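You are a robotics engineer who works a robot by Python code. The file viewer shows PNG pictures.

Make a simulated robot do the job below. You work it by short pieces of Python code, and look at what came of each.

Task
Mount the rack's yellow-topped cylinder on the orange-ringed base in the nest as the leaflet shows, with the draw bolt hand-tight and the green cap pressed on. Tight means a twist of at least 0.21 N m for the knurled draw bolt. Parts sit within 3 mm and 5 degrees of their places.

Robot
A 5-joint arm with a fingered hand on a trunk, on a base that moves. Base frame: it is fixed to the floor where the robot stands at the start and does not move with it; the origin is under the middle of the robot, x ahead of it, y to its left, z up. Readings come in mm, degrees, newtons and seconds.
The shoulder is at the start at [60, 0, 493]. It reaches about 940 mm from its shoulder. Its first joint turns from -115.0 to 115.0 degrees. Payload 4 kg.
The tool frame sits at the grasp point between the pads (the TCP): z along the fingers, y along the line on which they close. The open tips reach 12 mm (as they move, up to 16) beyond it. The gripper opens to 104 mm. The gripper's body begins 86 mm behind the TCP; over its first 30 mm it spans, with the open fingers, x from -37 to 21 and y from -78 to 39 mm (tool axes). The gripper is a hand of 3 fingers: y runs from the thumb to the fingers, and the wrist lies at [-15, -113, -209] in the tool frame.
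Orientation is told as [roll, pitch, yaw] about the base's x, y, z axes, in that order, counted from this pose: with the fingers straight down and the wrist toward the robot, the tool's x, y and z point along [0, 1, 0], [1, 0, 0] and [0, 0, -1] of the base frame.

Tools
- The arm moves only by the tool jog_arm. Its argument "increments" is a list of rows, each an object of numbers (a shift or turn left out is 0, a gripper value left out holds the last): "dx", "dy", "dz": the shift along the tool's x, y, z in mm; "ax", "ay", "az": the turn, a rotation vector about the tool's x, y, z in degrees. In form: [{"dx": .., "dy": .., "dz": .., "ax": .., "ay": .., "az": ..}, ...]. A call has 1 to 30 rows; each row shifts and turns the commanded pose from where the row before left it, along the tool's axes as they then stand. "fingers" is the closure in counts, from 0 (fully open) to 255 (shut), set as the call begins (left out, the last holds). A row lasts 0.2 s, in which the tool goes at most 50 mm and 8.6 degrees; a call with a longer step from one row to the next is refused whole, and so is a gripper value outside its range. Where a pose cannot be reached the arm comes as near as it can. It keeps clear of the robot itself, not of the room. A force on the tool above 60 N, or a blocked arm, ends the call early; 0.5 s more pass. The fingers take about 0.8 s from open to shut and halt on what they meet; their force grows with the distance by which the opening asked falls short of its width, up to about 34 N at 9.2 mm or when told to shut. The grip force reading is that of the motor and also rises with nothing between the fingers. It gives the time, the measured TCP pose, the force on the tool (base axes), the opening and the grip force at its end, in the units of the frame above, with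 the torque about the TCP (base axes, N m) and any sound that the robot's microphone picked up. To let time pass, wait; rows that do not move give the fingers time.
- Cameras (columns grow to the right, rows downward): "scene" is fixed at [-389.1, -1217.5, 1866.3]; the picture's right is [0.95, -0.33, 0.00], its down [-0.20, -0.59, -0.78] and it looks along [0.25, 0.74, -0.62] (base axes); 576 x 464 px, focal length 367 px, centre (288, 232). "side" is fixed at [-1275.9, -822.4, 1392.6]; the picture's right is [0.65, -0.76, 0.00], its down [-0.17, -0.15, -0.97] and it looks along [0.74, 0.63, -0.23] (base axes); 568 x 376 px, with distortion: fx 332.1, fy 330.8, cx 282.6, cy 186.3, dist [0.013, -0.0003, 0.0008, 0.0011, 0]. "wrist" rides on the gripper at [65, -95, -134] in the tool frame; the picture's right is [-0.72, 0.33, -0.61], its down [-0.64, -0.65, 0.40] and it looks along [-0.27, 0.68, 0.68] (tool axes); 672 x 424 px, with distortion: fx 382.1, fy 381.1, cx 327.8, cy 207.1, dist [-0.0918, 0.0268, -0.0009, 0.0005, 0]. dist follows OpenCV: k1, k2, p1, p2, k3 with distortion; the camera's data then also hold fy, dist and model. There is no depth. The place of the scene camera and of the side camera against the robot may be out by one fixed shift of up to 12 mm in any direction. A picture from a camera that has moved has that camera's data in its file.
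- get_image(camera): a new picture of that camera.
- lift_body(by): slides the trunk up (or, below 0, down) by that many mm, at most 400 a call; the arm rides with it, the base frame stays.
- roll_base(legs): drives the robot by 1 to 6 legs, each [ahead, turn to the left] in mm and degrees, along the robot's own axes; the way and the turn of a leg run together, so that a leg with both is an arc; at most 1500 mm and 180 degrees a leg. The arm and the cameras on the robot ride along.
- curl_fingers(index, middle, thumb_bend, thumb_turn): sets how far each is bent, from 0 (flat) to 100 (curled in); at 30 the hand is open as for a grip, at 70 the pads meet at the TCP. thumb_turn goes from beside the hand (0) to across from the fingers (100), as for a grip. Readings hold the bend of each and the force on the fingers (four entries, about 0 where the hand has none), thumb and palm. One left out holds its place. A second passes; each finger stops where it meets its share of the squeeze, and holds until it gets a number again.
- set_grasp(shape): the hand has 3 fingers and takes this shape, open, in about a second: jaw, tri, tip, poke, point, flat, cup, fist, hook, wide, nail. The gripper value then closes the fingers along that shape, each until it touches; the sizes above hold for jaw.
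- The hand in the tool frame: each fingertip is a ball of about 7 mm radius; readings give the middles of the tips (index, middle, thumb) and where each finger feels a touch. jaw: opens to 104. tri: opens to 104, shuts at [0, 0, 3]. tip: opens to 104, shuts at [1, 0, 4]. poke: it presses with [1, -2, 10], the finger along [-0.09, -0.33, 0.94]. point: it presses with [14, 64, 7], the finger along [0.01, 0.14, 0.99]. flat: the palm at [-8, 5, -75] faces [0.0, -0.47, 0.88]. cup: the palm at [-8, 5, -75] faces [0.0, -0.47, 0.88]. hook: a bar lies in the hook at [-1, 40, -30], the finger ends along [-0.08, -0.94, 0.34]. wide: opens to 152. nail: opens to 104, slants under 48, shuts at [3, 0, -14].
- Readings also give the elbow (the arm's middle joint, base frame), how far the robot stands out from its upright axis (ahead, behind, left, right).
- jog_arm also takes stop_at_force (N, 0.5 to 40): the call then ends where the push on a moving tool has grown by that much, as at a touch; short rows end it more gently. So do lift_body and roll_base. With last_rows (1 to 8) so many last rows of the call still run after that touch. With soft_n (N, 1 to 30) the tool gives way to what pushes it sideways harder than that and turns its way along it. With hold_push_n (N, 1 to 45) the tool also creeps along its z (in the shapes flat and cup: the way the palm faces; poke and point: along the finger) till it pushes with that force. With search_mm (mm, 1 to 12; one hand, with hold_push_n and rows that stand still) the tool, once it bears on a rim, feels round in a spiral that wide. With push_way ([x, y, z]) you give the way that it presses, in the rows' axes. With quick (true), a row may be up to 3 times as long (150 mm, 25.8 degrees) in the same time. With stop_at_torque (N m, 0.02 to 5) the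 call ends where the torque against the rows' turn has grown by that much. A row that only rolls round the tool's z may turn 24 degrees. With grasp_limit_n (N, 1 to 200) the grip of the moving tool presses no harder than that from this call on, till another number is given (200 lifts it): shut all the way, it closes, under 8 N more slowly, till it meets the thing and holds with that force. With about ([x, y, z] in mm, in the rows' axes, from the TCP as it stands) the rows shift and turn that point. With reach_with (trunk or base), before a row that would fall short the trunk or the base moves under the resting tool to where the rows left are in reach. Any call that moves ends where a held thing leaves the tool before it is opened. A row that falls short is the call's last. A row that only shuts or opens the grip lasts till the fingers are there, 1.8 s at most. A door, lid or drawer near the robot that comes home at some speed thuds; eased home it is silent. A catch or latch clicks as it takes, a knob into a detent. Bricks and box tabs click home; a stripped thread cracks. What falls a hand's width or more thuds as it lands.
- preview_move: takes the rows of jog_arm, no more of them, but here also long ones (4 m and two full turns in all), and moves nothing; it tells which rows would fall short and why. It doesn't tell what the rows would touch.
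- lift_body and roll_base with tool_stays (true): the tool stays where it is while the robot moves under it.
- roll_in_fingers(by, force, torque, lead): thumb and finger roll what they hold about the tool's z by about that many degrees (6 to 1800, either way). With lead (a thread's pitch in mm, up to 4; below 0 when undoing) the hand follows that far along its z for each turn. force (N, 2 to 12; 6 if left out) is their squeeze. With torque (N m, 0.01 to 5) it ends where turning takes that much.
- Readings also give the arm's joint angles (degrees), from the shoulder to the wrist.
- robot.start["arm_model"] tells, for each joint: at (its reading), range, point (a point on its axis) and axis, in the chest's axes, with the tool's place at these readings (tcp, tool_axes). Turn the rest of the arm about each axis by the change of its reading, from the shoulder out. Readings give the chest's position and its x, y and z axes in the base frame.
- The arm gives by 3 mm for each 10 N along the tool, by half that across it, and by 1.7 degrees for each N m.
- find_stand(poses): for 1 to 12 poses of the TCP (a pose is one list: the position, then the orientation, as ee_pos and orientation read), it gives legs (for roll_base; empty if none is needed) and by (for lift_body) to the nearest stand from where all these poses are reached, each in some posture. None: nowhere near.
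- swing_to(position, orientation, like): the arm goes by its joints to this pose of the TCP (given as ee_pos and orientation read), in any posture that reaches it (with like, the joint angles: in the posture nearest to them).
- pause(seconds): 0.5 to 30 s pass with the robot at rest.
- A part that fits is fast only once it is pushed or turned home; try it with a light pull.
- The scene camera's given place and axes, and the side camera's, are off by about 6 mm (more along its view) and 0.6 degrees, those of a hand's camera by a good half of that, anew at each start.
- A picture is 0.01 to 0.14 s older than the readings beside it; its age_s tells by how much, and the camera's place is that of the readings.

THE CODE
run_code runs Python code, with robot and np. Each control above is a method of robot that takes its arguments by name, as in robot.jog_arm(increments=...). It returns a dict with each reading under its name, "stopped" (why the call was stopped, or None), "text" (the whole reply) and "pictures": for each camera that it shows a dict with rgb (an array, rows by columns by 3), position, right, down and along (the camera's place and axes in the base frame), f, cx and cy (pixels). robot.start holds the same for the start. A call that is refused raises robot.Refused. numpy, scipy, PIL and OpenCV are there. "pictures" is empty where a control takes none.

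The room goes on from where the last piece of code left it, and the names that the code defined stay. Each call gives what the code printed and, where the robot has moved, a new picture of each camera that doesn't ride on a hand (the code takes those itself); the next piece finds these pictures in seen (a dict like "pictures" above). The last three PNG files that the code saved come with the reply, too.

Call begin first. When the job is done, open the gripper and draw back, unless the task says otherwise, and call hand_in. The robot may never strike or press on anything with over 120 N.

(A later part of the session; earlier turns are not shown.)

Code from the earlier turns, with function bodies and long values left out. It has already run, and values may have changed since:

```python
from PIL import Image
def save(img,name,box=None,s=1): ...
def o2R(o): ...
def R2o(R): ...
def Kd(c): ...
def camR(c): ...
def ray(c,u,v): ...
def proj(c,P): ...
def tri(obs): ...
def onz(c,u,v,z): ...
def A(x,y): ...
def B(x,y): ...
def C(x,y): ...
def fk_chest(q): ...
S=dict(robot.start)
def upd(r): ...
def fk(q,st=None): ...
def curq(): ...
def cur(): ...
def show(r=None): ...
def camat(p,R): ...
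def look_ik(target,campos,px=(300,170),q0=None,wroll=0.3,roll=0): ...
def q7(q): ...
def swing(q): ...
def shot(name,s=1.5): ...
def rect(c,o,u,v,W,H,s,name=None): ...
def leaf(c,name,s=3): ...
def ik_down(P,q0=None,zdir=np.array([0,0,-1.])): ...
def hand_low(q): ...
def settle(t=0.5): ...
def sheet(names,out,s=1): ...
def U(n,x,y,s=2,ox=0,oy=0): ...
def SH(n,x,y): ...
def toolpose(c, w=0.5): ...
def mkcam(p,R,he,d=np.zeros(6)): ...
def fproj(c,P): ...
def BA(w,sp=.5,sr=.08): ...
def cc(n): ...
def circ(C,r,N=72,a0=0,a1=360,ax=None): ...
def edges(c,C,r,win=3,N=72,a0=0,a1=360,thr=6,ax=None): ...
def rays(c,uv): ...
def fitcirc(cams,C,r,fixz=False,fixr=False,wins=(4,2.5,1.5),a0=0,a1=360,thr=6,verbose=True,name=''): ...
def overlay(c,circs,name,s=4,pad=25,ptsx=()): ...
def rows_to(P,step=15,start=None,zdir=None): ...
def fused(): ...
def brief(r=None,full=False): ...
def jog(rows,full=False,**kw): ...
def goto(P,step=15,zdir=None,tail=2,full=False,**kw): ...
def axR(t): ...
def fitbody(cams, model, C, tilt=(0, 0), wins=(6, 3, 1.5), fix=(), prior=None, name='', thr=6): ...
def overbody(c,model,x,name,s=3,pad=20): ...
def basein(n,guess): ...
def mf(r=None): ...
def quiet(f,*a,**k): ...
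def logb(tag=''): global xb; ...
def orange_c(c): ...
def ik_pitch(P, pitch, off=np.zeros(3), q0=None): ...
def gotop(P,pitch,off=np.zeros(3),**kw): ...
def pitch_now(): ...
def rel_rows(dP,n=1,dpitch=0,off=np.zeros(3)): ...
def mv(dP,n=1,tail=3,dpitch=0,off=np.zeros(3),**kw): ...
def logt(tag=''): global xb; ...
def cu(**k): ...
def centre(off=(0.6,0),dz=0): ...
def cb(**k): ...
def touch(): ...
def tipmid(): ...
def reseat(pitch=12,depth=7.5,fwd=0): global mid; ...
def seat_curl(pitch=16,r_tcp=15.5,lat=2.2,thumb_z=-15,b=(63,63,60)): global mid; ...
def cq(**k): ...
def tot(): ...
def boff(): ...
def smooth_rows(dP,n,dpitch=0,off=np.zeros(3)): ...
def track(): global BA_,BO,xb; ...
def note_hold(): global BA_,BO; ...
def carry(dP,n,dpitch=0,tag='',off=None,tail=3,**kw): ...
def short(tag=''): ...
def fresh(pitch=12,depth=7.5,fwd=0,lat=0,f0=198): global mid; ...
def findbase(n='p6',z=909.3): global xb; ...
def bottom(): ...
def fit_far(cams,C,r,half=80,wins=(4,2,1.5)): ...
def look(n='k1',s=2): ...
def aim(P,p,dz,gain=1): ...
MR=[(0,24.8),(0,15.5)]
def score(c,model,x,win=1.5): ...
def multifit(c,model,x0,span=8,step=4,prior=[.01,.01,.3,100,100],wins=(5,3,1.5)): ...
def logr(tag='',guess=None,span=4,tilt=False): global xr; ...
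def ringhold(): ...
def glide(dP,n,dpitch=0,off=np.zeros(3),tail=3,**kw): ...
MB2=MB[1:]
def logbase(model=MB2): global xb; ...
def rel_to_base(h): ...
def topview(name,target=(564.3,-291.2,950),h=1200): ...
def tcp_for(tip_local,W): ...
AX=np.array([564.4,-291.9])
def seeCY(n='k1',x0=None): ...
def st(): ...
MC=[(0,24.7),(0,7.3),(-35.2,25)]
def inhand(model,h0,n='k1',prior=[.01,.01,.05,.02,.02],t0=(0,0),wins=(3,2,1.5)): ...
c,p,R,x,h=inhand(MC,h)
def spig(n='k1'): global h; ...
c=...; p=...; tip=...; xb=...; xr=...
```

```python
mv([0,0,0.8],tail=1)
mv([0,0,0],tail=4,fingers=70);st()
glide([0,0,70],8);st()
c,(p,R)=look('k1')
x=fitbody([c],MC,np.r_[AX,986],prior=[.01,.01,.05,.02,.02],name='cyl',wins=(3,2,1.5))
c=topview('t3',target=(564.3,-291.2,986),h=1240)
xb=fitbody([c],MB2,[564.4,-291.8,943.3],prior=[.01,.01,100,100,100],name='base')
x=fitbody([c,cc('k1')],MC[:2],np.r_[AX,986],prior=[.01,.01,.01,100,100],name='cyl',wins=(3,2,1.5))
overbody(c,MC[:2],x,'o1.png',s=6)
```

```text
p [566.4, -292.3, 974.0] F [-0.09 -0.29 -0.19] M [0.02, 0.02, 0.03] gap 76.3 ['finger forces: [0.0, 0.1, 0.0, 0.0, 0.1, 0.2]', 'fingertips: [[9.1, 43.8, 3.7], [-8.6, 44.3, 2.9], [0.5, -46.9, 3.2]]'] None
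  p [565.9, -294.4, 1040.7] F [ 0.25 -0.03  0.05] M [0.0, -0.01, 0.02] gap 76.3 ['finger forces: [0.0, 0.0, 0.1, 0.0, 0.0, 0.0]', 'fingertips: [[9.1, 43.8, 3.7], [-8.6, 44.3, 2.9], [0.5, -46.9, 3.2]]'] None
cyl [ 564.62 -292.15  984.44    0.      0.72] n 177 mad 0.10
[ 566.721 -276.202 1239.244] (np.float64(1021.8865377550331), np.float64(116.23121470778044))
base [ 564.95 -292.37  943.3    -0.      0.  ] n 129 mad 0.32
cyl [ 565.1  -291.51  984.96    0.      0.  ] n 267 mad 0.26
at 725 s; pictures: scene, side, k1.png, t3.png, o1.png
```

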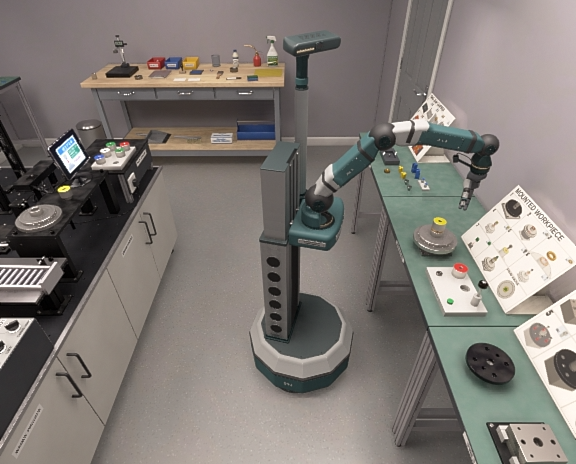

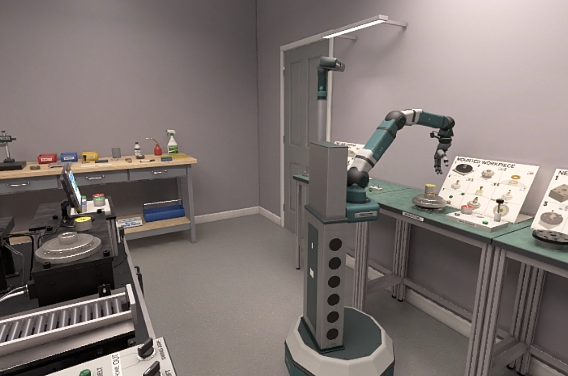

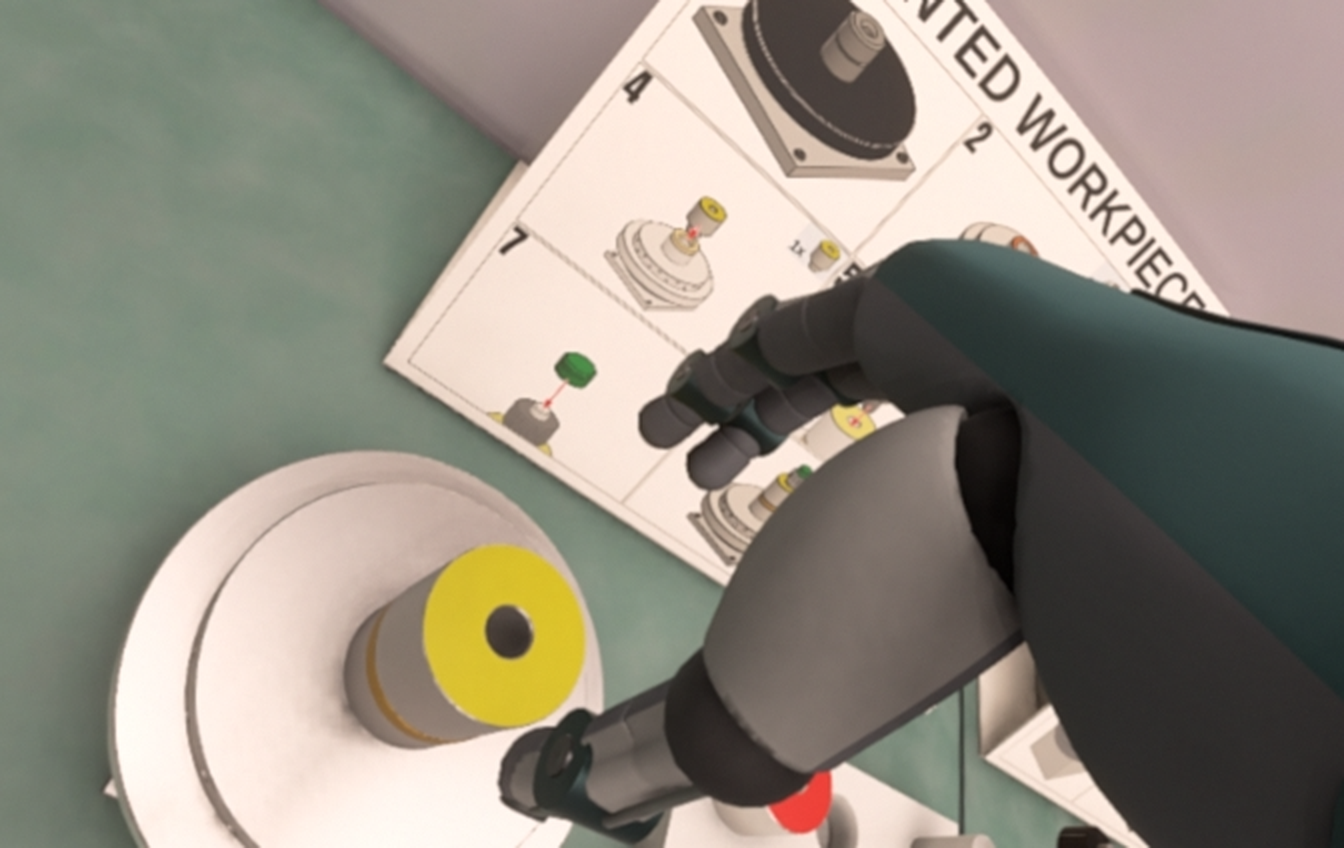

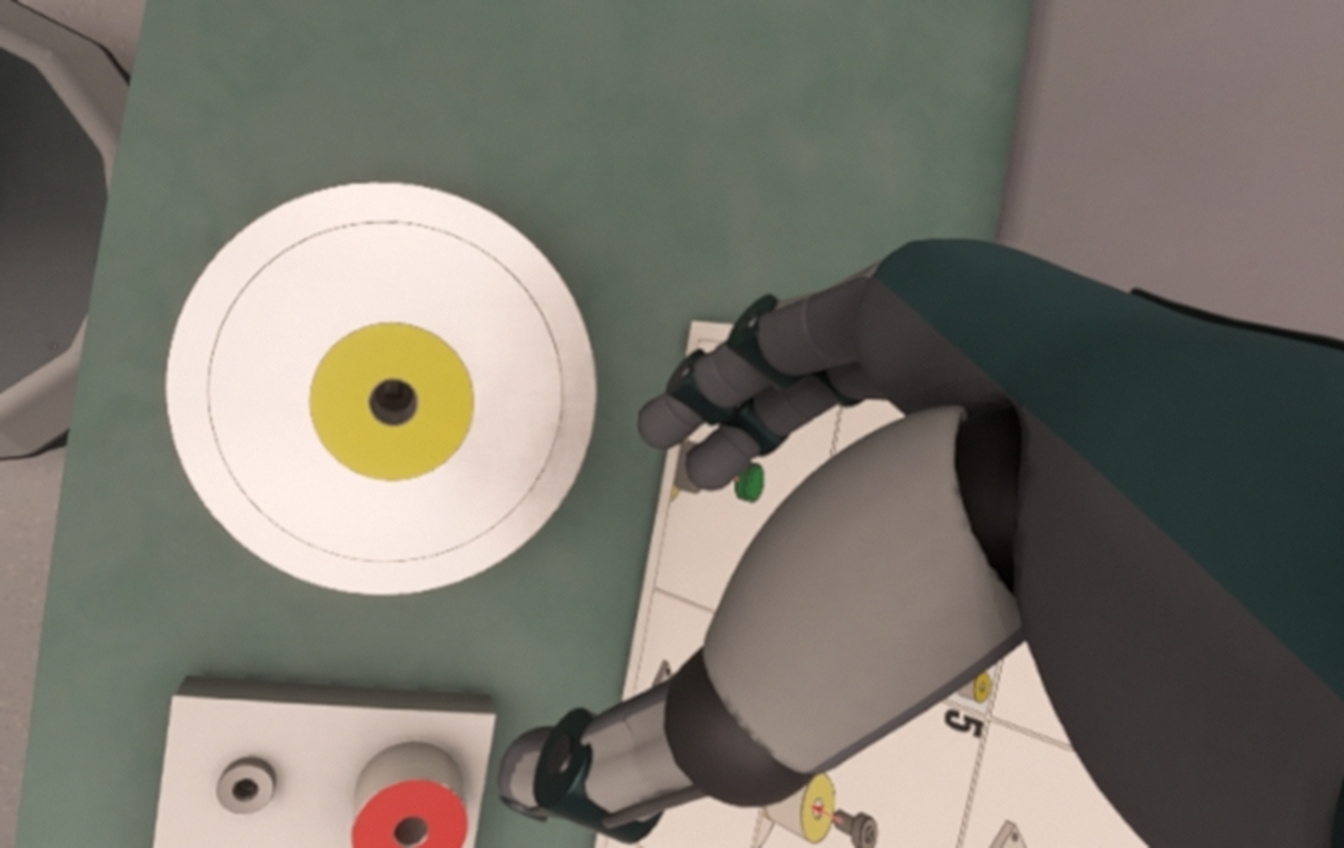

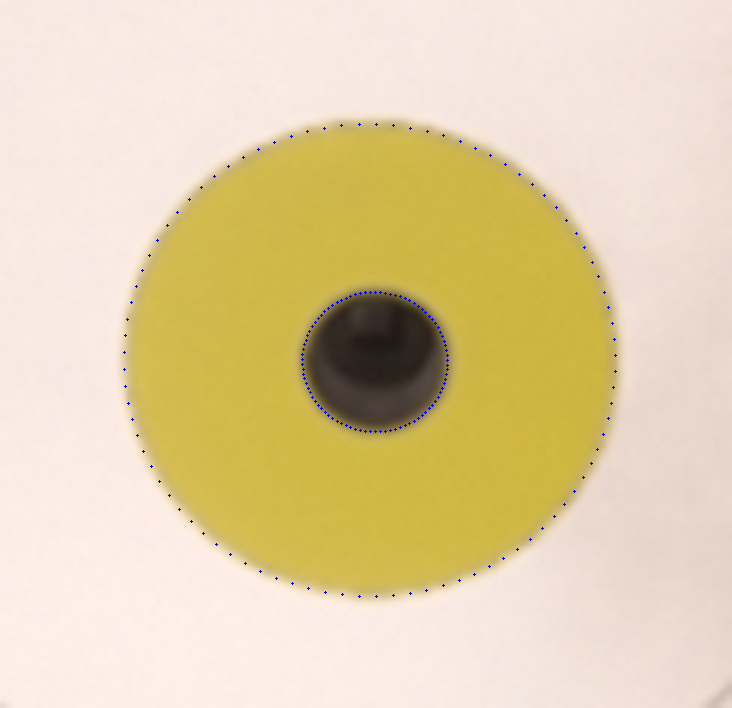

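```python
ZC=985.0
swing(ik_down(np.array([480,-400,1080.])))
BU=np.array([467.85,-456.8,880.3])
jog([{}]*4,fingers=130)
swing(ik_down(BU+[0,0,110]));settle()
c,(p,R)=look('b1');print(p,R2o(R))
quiet(goto,BU+[0,0,45],step=10,stop_at_force=5);settle()
c2,(p,R)=look('b2');print(p,R2o(R))
for cs in ([c],[c2],[c,c2,cc('t3')]):
    x=fitcirc(cs,BU,11.6,fixz=len(cs)==1,name='top',wins=(2.5,1.5,1));x2=fitcirc(cs,BU,5.3,fixz=len(cs)==1,name='hole',wins=(2.5,1.5,1))
overlay(c2,[x,x2,np.r_[x[:2],872.5,12]],'o1.png',s=10);
```

```text
{'stopped': None, 'time_s': 726.8, 'ee_pos': [480.5, -399.4, 1079.1], 'orientation': [0.3, -0.1, -43.5], 'contact_force': [-0.5, -0.1, 0.3], 'moment': [0.0, -0.01, -0.02], 'finger_gap': 76.3, 'grasp_force': 0.1, 'joint angles': [8.9, -2.2, 0.0, 116.9, 0.0, 28.2, 0.3], 'robot x, y, heading': [77.6, -51.8, -34.5], 'chest position': [74.0, -51.1, 1062.4]}
stop None p [480.1, -399.6, 1079.2] o [0.0, 0.1, -43.3] F [-0.3, -0.5, 0.9] M [0.02, 0.03, -0.02] gap 50.1 gf 0.0
    ['mean force: [-0.05, -0.04, 0.01]', "joints allow a turn about the tool's z of: [0.0, 0.0]"]
{'stopped': None, 'time_s': 729.5, 'ee_pos': [468.4, -456.1, 990.5], 'orientation': [0.1, 0.0, -48.9], 'contact_force': [-0.1, -0.4, -0.2], 'moment': [0.0, -0.01, -0.02], 'finger_gap': 50.2, 'grasp_force': 0.1, 'joint angles': [14.5, 9.5, 0.0, 119.2, 0.0, 14.2, 0.2], 'robot x, y, heading': [77.6, -51.8, -34.5], 'chest position': [73.8, -50.9, 1062.4]}
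[ 468.111 -456.776  990.201] [  0.03   -0.008 -48.985]
[ 468.451 -456.332  924.949] [  0.085   0.045 -48.923]
top [ 467.71 -456.48  880.3    11.39] n 72 mad 0.06
hole [ 467.86 -456.75  880.3     5.37] n 72 mad 0.03
top [ 467.89 -456.88  880.3    11.76] n 71 mad 0.15
hole [ 467.7  -456.83  880.3     5.43] n 66 mad 0.03
top [ 467.67 -455.64  882.17   11.41] n 180 mad 0.17
hole [ 467.76 -456.59  880.68    5.39] n 169 mad 0.07
at 734 s; pictures: scene, side, b1.png, b2.png, o1.png
```

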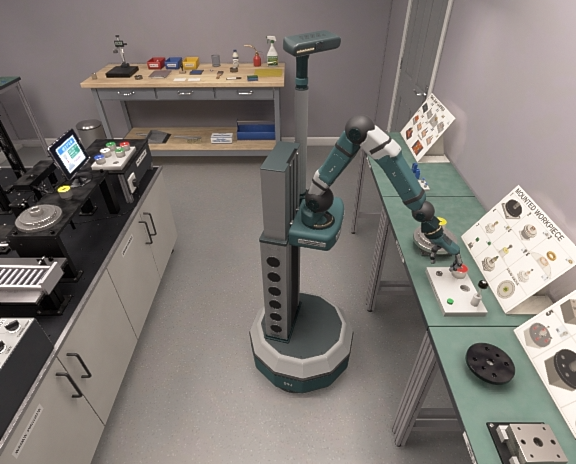

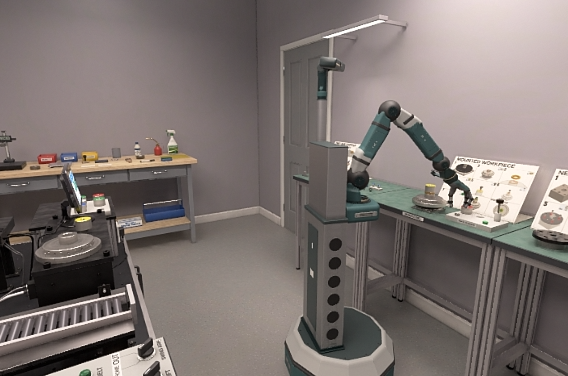

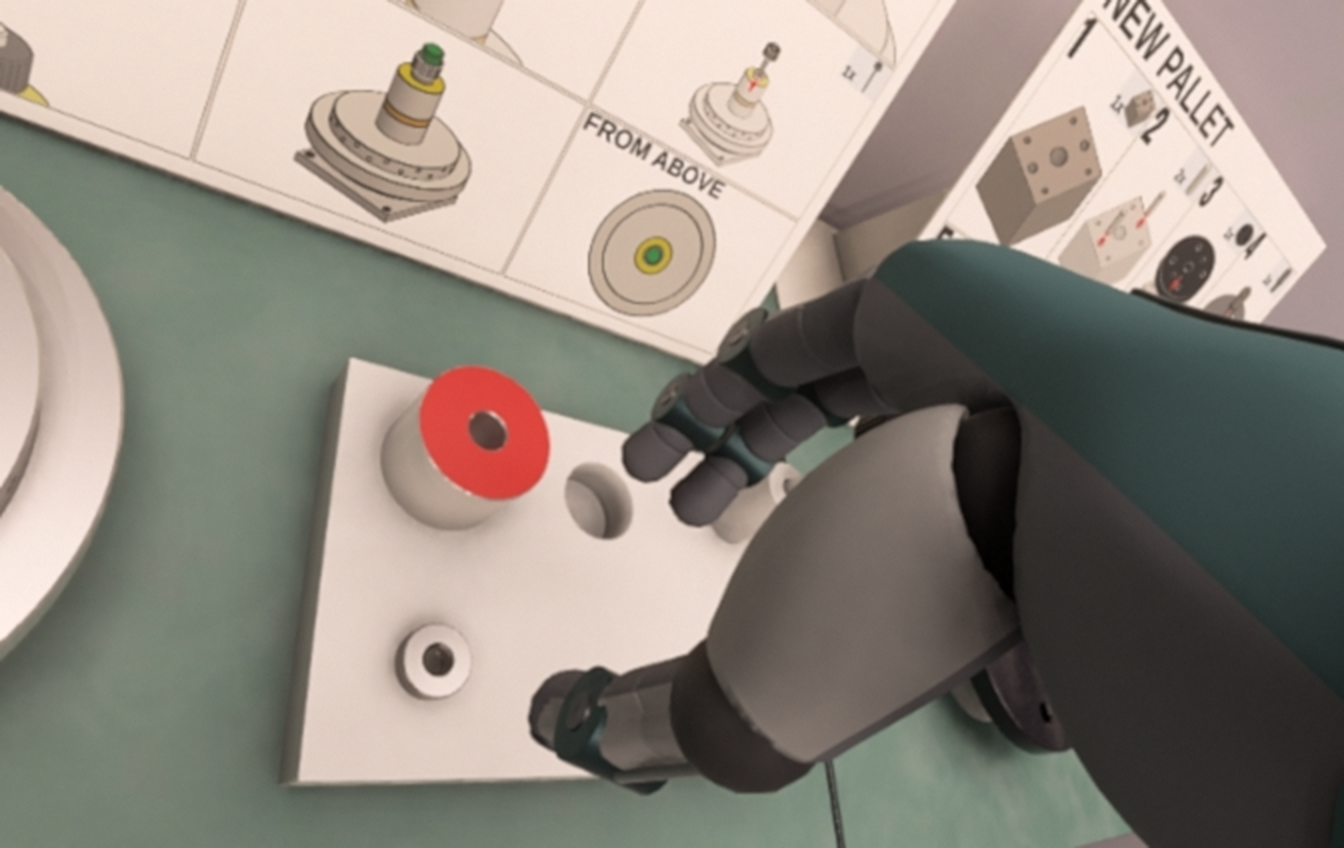

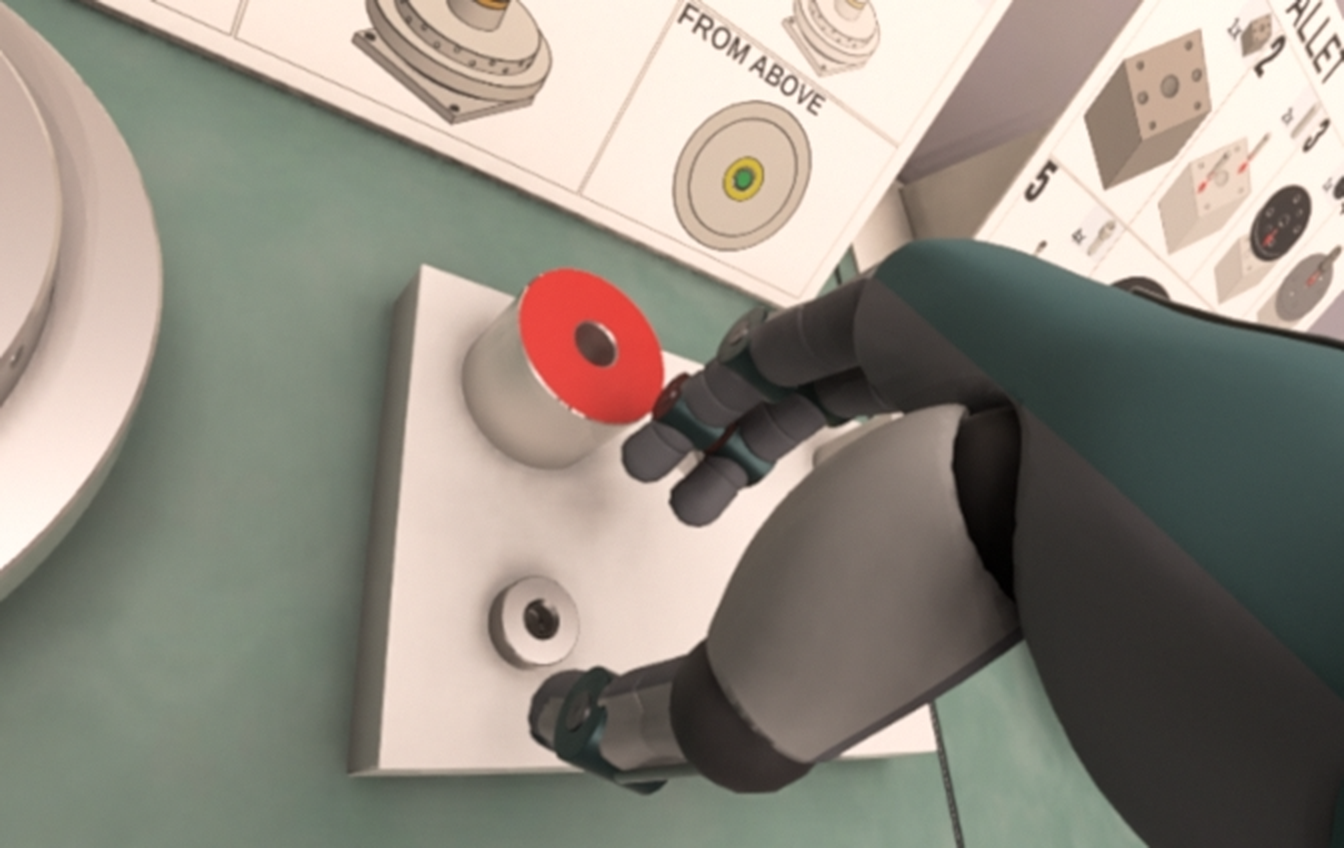

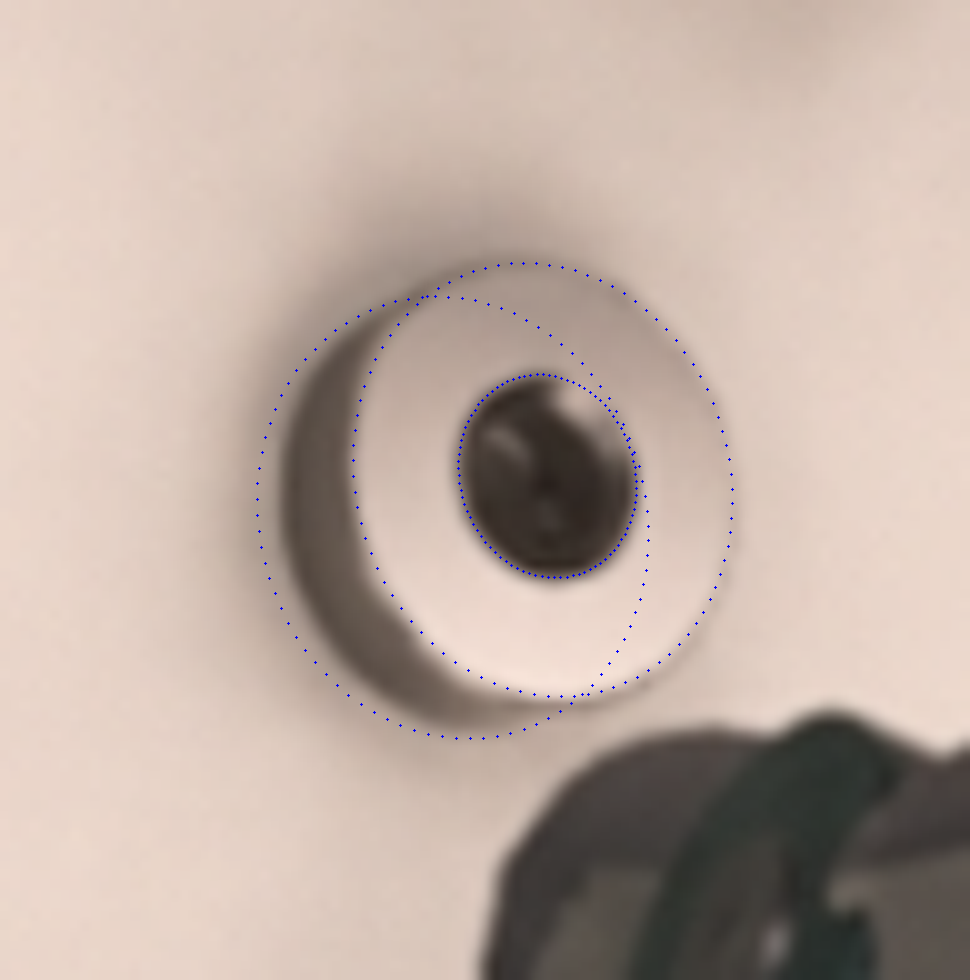

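```python
mv([0,0,0],tail=4,fingers=175);st()
c,(p,R)=look('b3')
def onx(c,p,R,u,v,x):
    o,w=ray(c,u,v);o=(o-p)@R;w=w@R
    return o+w*(x-o[0])/w[0]
print((np.array([535.5,-482.9,907.5])-p)@R)
Image.fromarray(c['rgb'][130:330,260:460]).resize((1000,1000),Image.BICUBIC).save('o1.png')
```

```text
p [468.9, -456.1, 924.5] F [-0.21  0.12  0.03] M [0.03, -0.01, 0.01] gap 33.4 ['finger forces: [0.0, 0.0, 0.0, 0.1, 0.0, 0.0]', 'fingertips: [[8.8, 24.3, 4.2], [-7.8, 23.0, 4.0], [0.2, -25.0, 3.3]]'] None
[33.06  64.097 17.447]
at 735 s; pictures: scene, side, b3.png, o1.png
```

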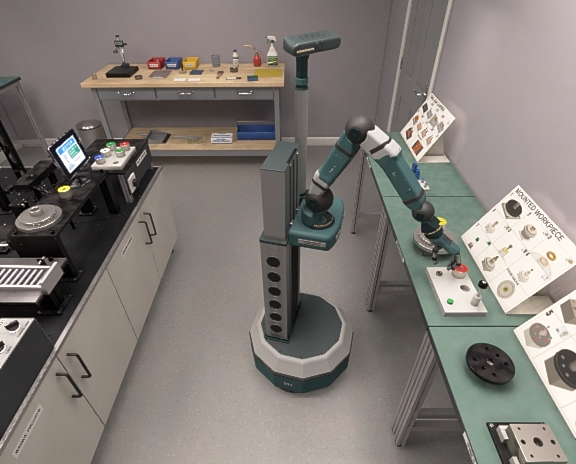

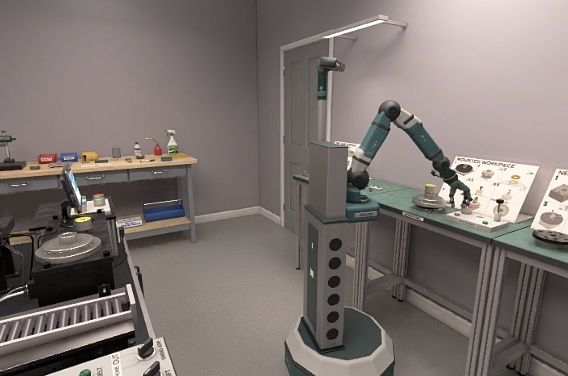

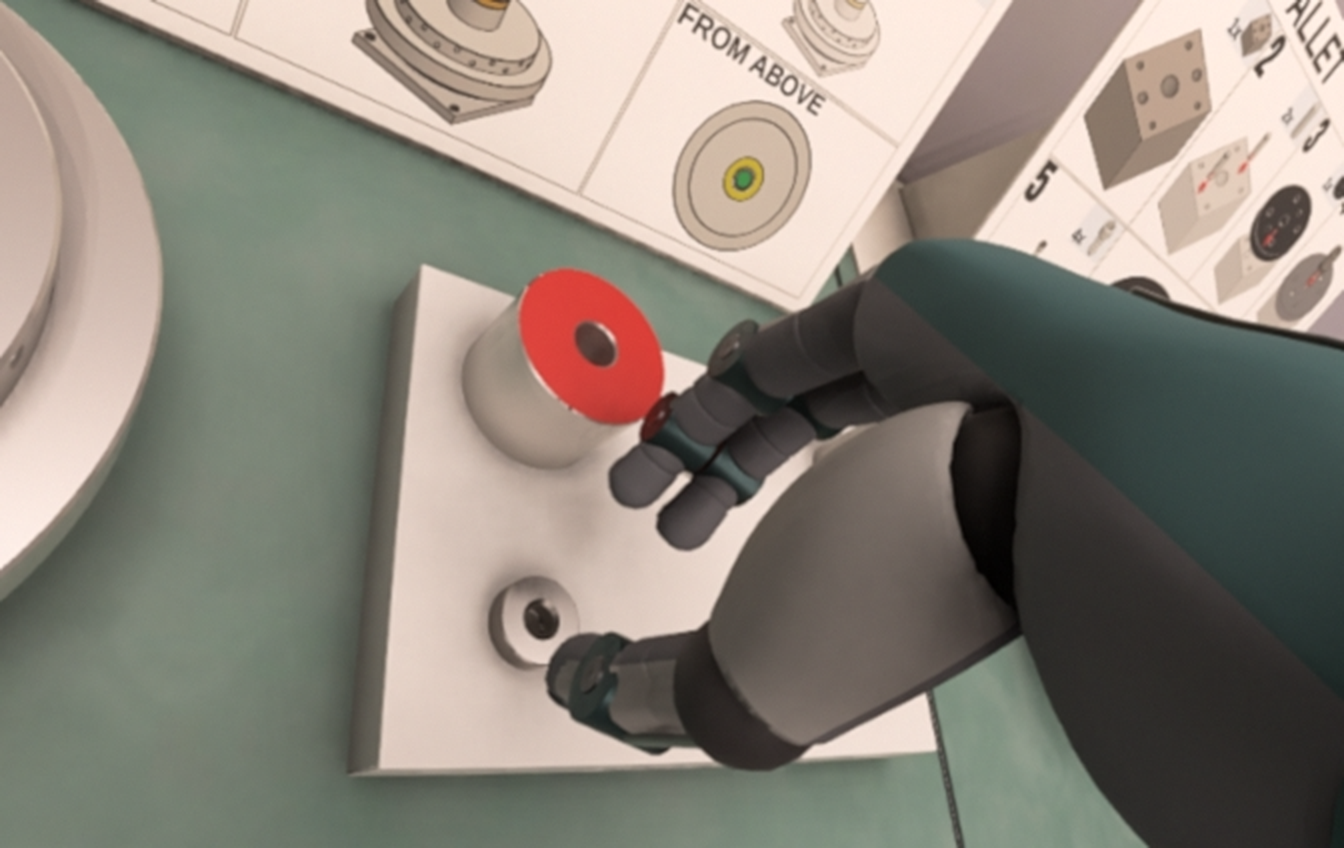

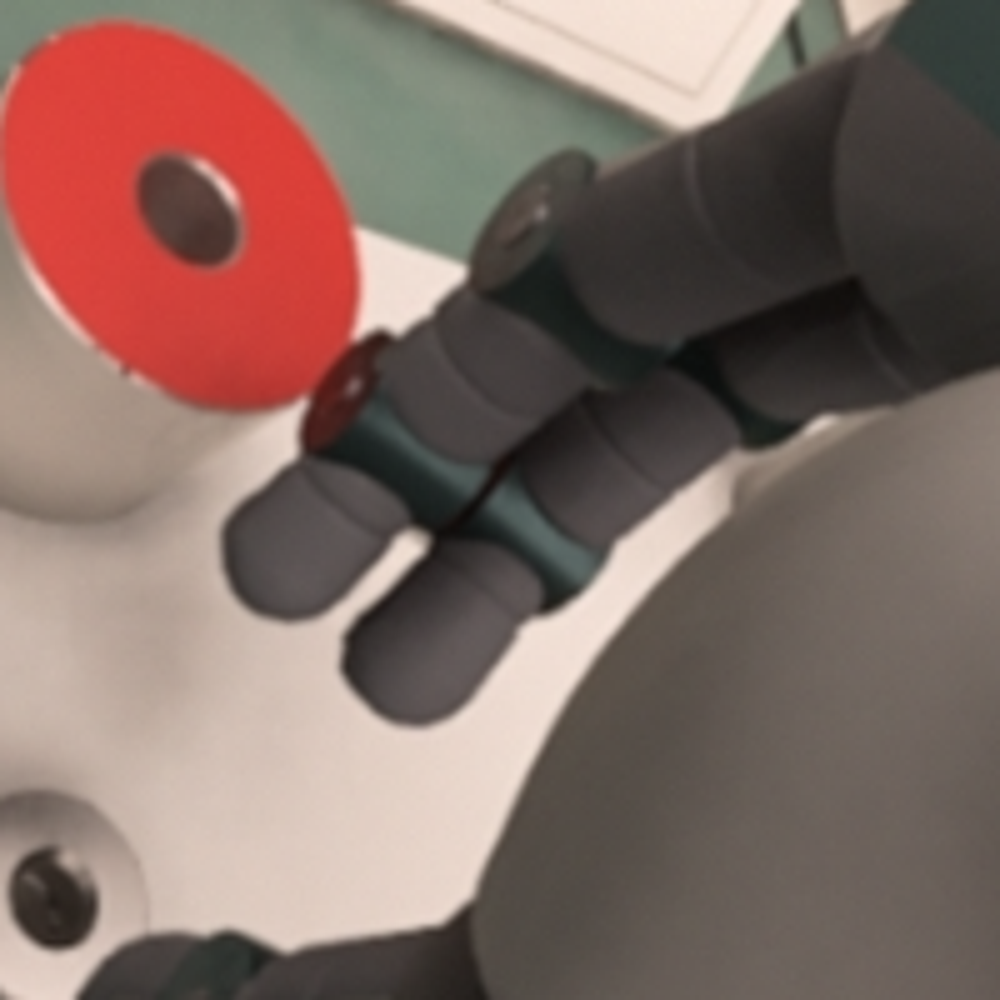

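```python
for nm,(u,v),xx in [('tip',(292,555),8.8),('dip',(342,392),17.5),('pip',(530,220),18.5)]:
    q=onx(c,p,R,260+u/5-.4,130+v/5-.4,xx);print(nm,q)
    for r in (8.5,):
        print('  clearance',np.hypot(33-xx,64-q[1]-r)-25)
```

```text
tip [ 8.8   22.213  2.842]
  clearance 16.154206202697743
dip [ 17.5    29.027 -11.616]
  clearance 5.677269674683117
pip [ 18.5    36.267 -35.559]
  clearance -0.9137760151818561
at 735 s; pictures: none, as the robot has not moved
```

```python
MU=[(0,11.6),(0,5.38)]
def seeBU(n='k1'):
    c,(p,R)=look(n)
    s,x=multifit(c,[(0,5.38)],np.r_[BU,0,0],span=2,step=2,prior=[.01,.01,100,100,100],wins=(2,1.5,1))
    print('p',p.round(1),R2o(R).round(1),'bush',x[:3].round(1),'in tool',((x[:3]-p)@R).round(1),'score %.2f'%s,mf(),touch())
    return c,p,R,x
c,p,R,x=seeBU()
for z in (908,897,891):
    e=(x[:2]+BU[:2])/2-p[:2]
    mv(np.r_[e*.7,z-p[2]],n=4,stop_at_force=3);settle()
    c,p,R,x=seeBU()
    if S['stopped']: break
overbody(c,MU,x,'o1.png',s=8)
```

```text
p [ 468.5 -456.3  924.9] [  0.1   0.  -48.9] bush [ 467.5 -457.   880.3] in tool [-1.2 -0.  44.6] score 64.00 [-0.21  0.12  0.03] []
p [ 467.2 -457.   909.7] [  0.  -0. -49.] bush [ 467.3 -457.9  880.3] in tool [-0.5  0.7 29.4] score 60.00 [-0.01 -0.23 -0.34] []
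p [ 468.4 -457.6  894.8] [ -0.    0.  -49.1] bush [ 468.4 -457.   880.3] in tool [ 0.4 -0.4 14.5] score 67.00 [ 0.04 -0.6  -0.1 ] []
p [ 466.4 -457.5  892.6] [ -0.    0.  -49.1] bush [ 466.7 -458.3  880.3] in tool [-0.3  0.8 12.3] score 57.00 [-0.6  -0.06  0.27] []
at 742 s; pictures: scene, side, k1.png, o1.png
```

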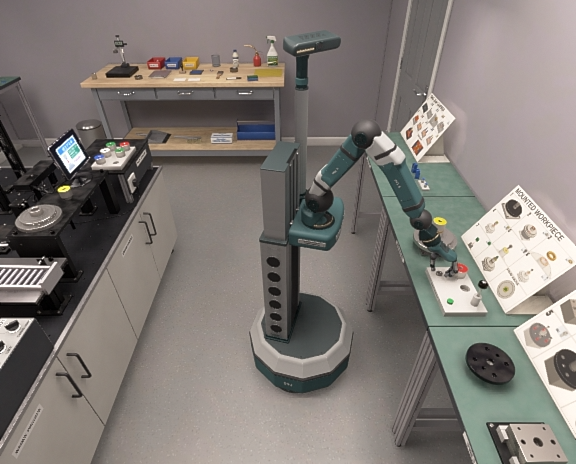

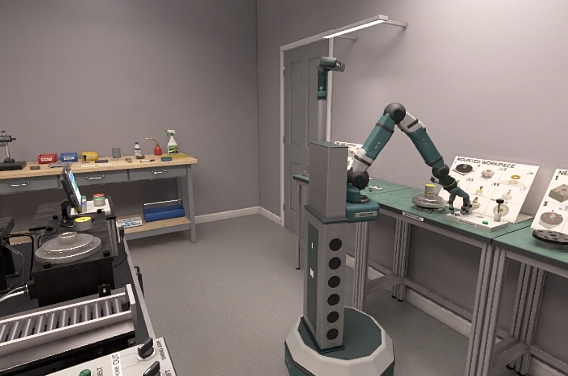

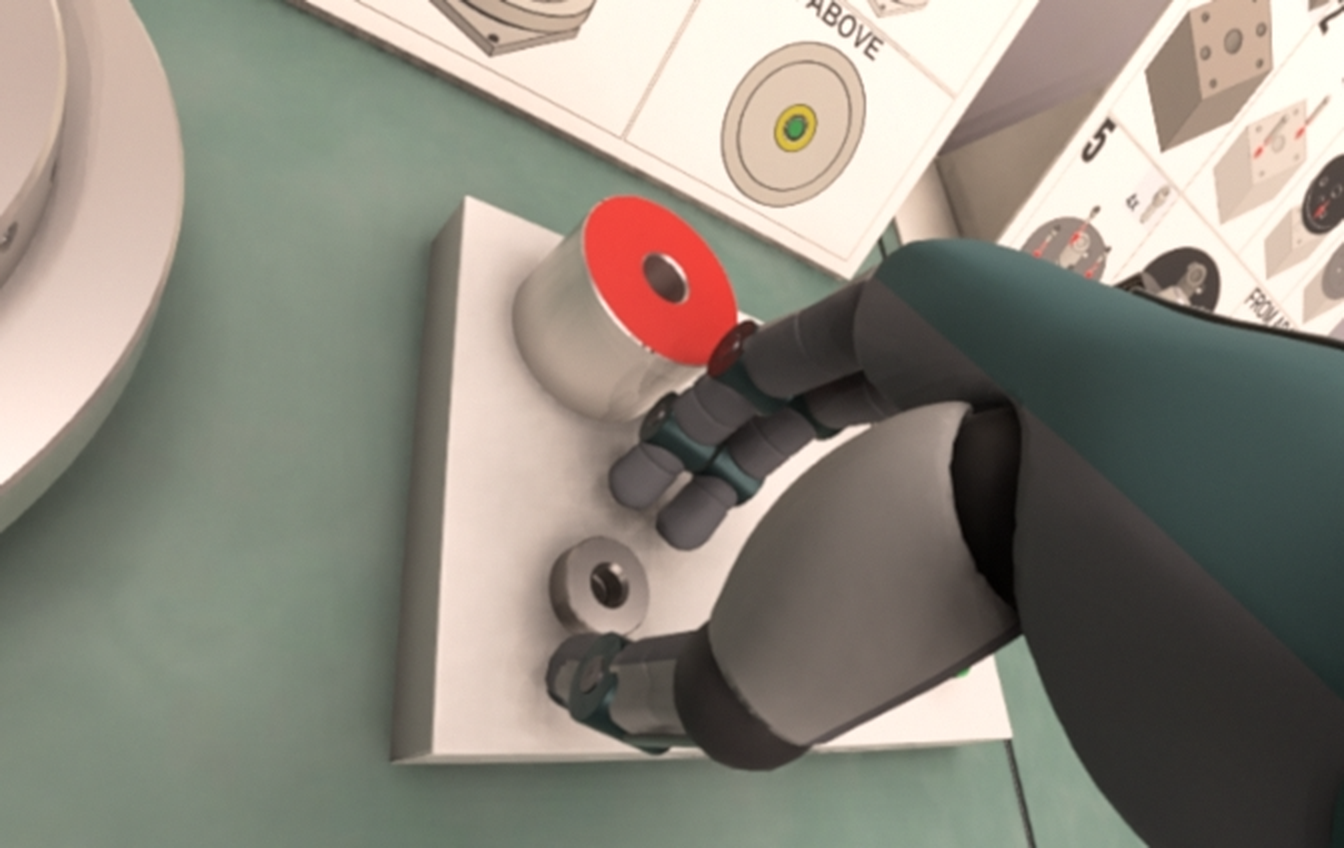

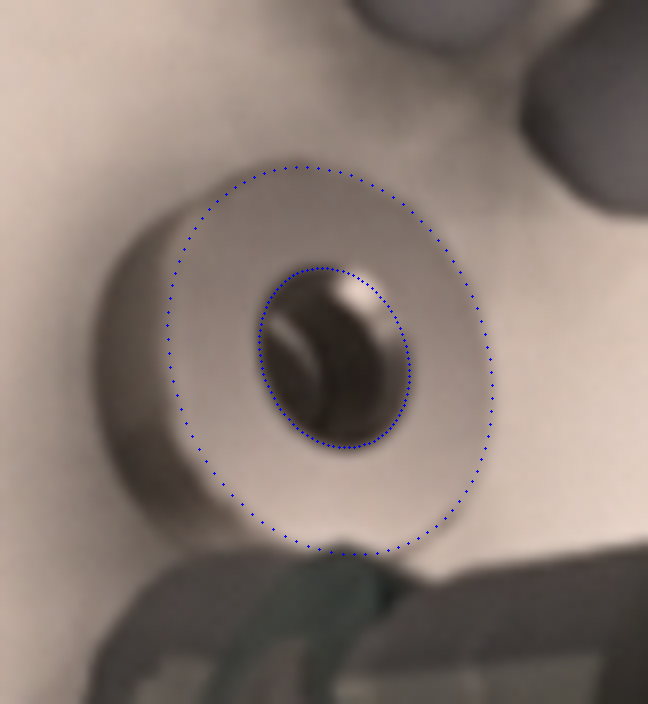

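```python
for i in range(9):
    e=(x[:2]+BU[:2])/2-p[:2]
    mv(np.r_[np.clip(e*.4,-.6,.6),-1.5],n=1,stop_at_force=2);settle()
    c,p,R,x=seeBU()
    if mf()[2]>1.0 or touch(): break
st()
```

```text
p [ 467.9 -457.6  890. ] [ -0.1   0.  -49.1] bush [ 468.  -457.6  880.3] in tool [0.1 0.  9.7] score 66.00 [-0.26  0.16 -0.01] []
p [ 468.2 -457.8  887.8] [ -0.1  -0.  -49.1] bush [ 468.1 -458.   880.3] in tool [-0.2  0.   7.5] score 67.00 [-0.24 -0.24 -0.2 ] []
p [ 467.5 -457.7  887.7] [ -0.1   0.  -49.1] bush [ 467.3 -458.7  880.3] in tool [-0.7  0.6  7.4] score 57.00 [-0.01  0.23  0.2 ] []
p [ 468.4 -456.2  886.1] [  0.   0. -49.] bush [ 468.1 -456.7  880.3] in tool [-0.5  0.2  5.8] score 66.00 [0.13 0.1  0.48] ['touch: [-, -, [3.7, -27.8, 12.5]]']
  p [467.8, -457.2, 886.1] F [0.13 0.1  0.48] M [0.04, 0.02, 0.03] gap 33.1 ['finger forces: [0.0, 0.0, 0.0, 0.1, 0.4, 0.0]', 'fingertips: [[8.8, 24.3, 4.2], [-7.8, 23.0, 4.0], [0.2, -25.0, 3.3]]', 'touch: [-, -, [3.7, -27.8, 12.5]]'] None
at 748 s; pictures: scene, side, k1.png
```

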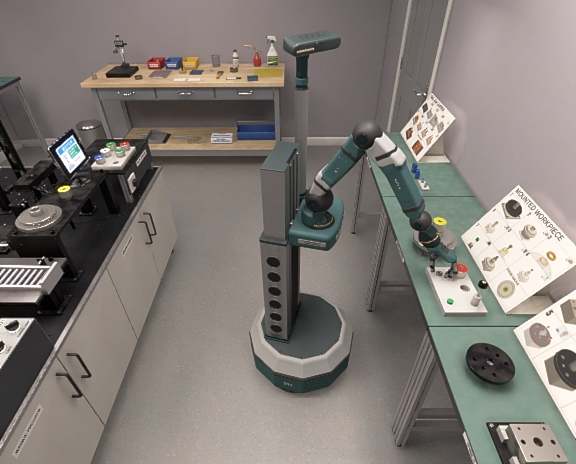

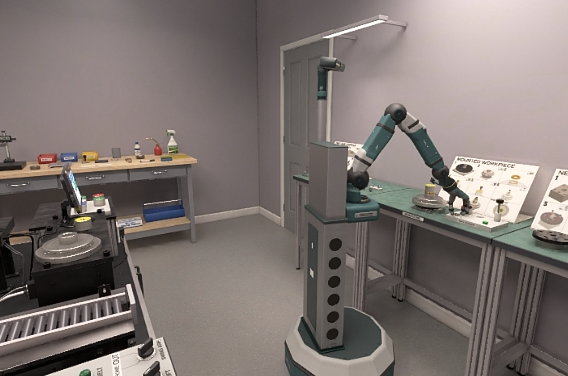

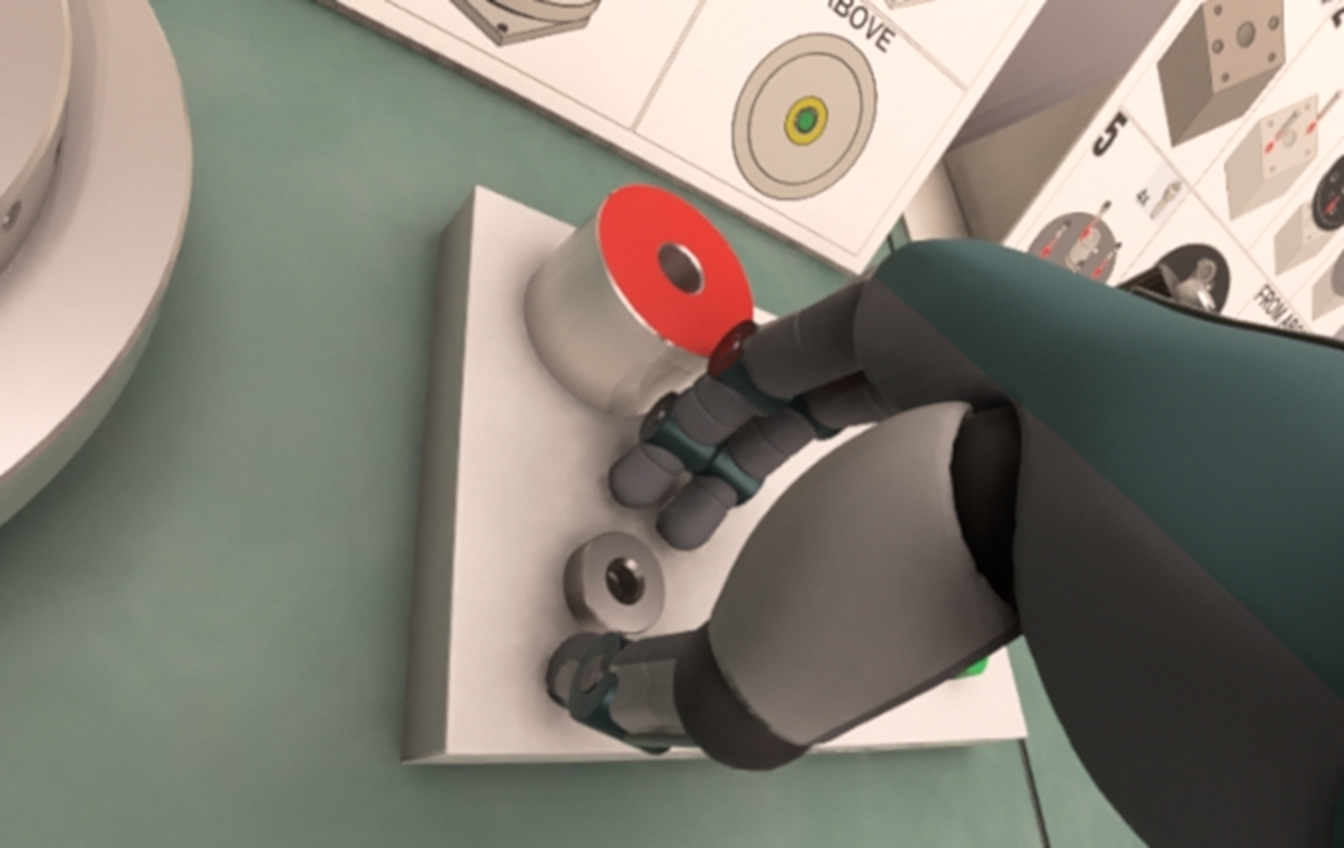

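```python
for i in range(3):
    mv([0,0,-0.8],tail=3);st()
    if mf()[2]>1.8: break
mv([0,0,0],tail=6,fingers=255,grasp_limit_n=5);settle();st()
c,p,R,x=seeBU()
overbody(c,MU,x,'o1.png',s=8)
```

```text
p [467.8, -457.3, 885.9] F [-0.04 -0.19 -0.04] M [0.02, 0.01, -0.01] gap 34.8 ['finger forces: [0.0, 0.1, 0.1, 0.0, 0.1, 0.0]', 'fingertips: [[8.8, 24.3, 4.2], [-7.8, 23.0, 4.0], [-0.7, -23.5, 2.4]]'] None
  p [468.0, -458.4, 885.3] F [-0.34  0.32  2.11] M [0.08, 0.03, 0.03] gap 29.8 ['finger forces: [0.4, 0.0, 0.0, 0.0, 2.8, 0.0]', 'fingertips: [[9.4, 21.3, 4.2], [-8.5, 21.3, 3.2], [-0.1, -20.0, 2.0]]', 'touch: [[11.8, 22.3, 11.9], -, [3.6, -23.3, 11.5]]'] None
  p [469.1, -456.4, 887.3] F [-0.85  0.52  3.75] M [0.01, -0.01, 0.04] gap 15.2 ['finger forces: [3.1, 3.4, 0.1, 0.0, 7.9, 0.1]', 'fingertips: [[9.0, 14.7, 4.3], [-8.6, 15.1, 4.4], [0.6, -17.4, 3.1]]', 'touch: [[6.5, 11.1, 4.8], [-6.3, 9.3, 4.8], [1.1, -14.2, 5.9]]'] None
p [ 469.1 -455.7  886.7] [  0.   0. -49.] bush [ 469.5 -457.4  880.3] in tool [-0.8  1.6  6.4] score 67.00 [-0.85  0.52  3.75] ['touch: [[6.5, 11.1, 4.8], [-6.3, 9.3, 4.8], [1.1, -14.2, 5.9]]']
at 752 s; pictures: scene, side, k1.png, o1.png
```

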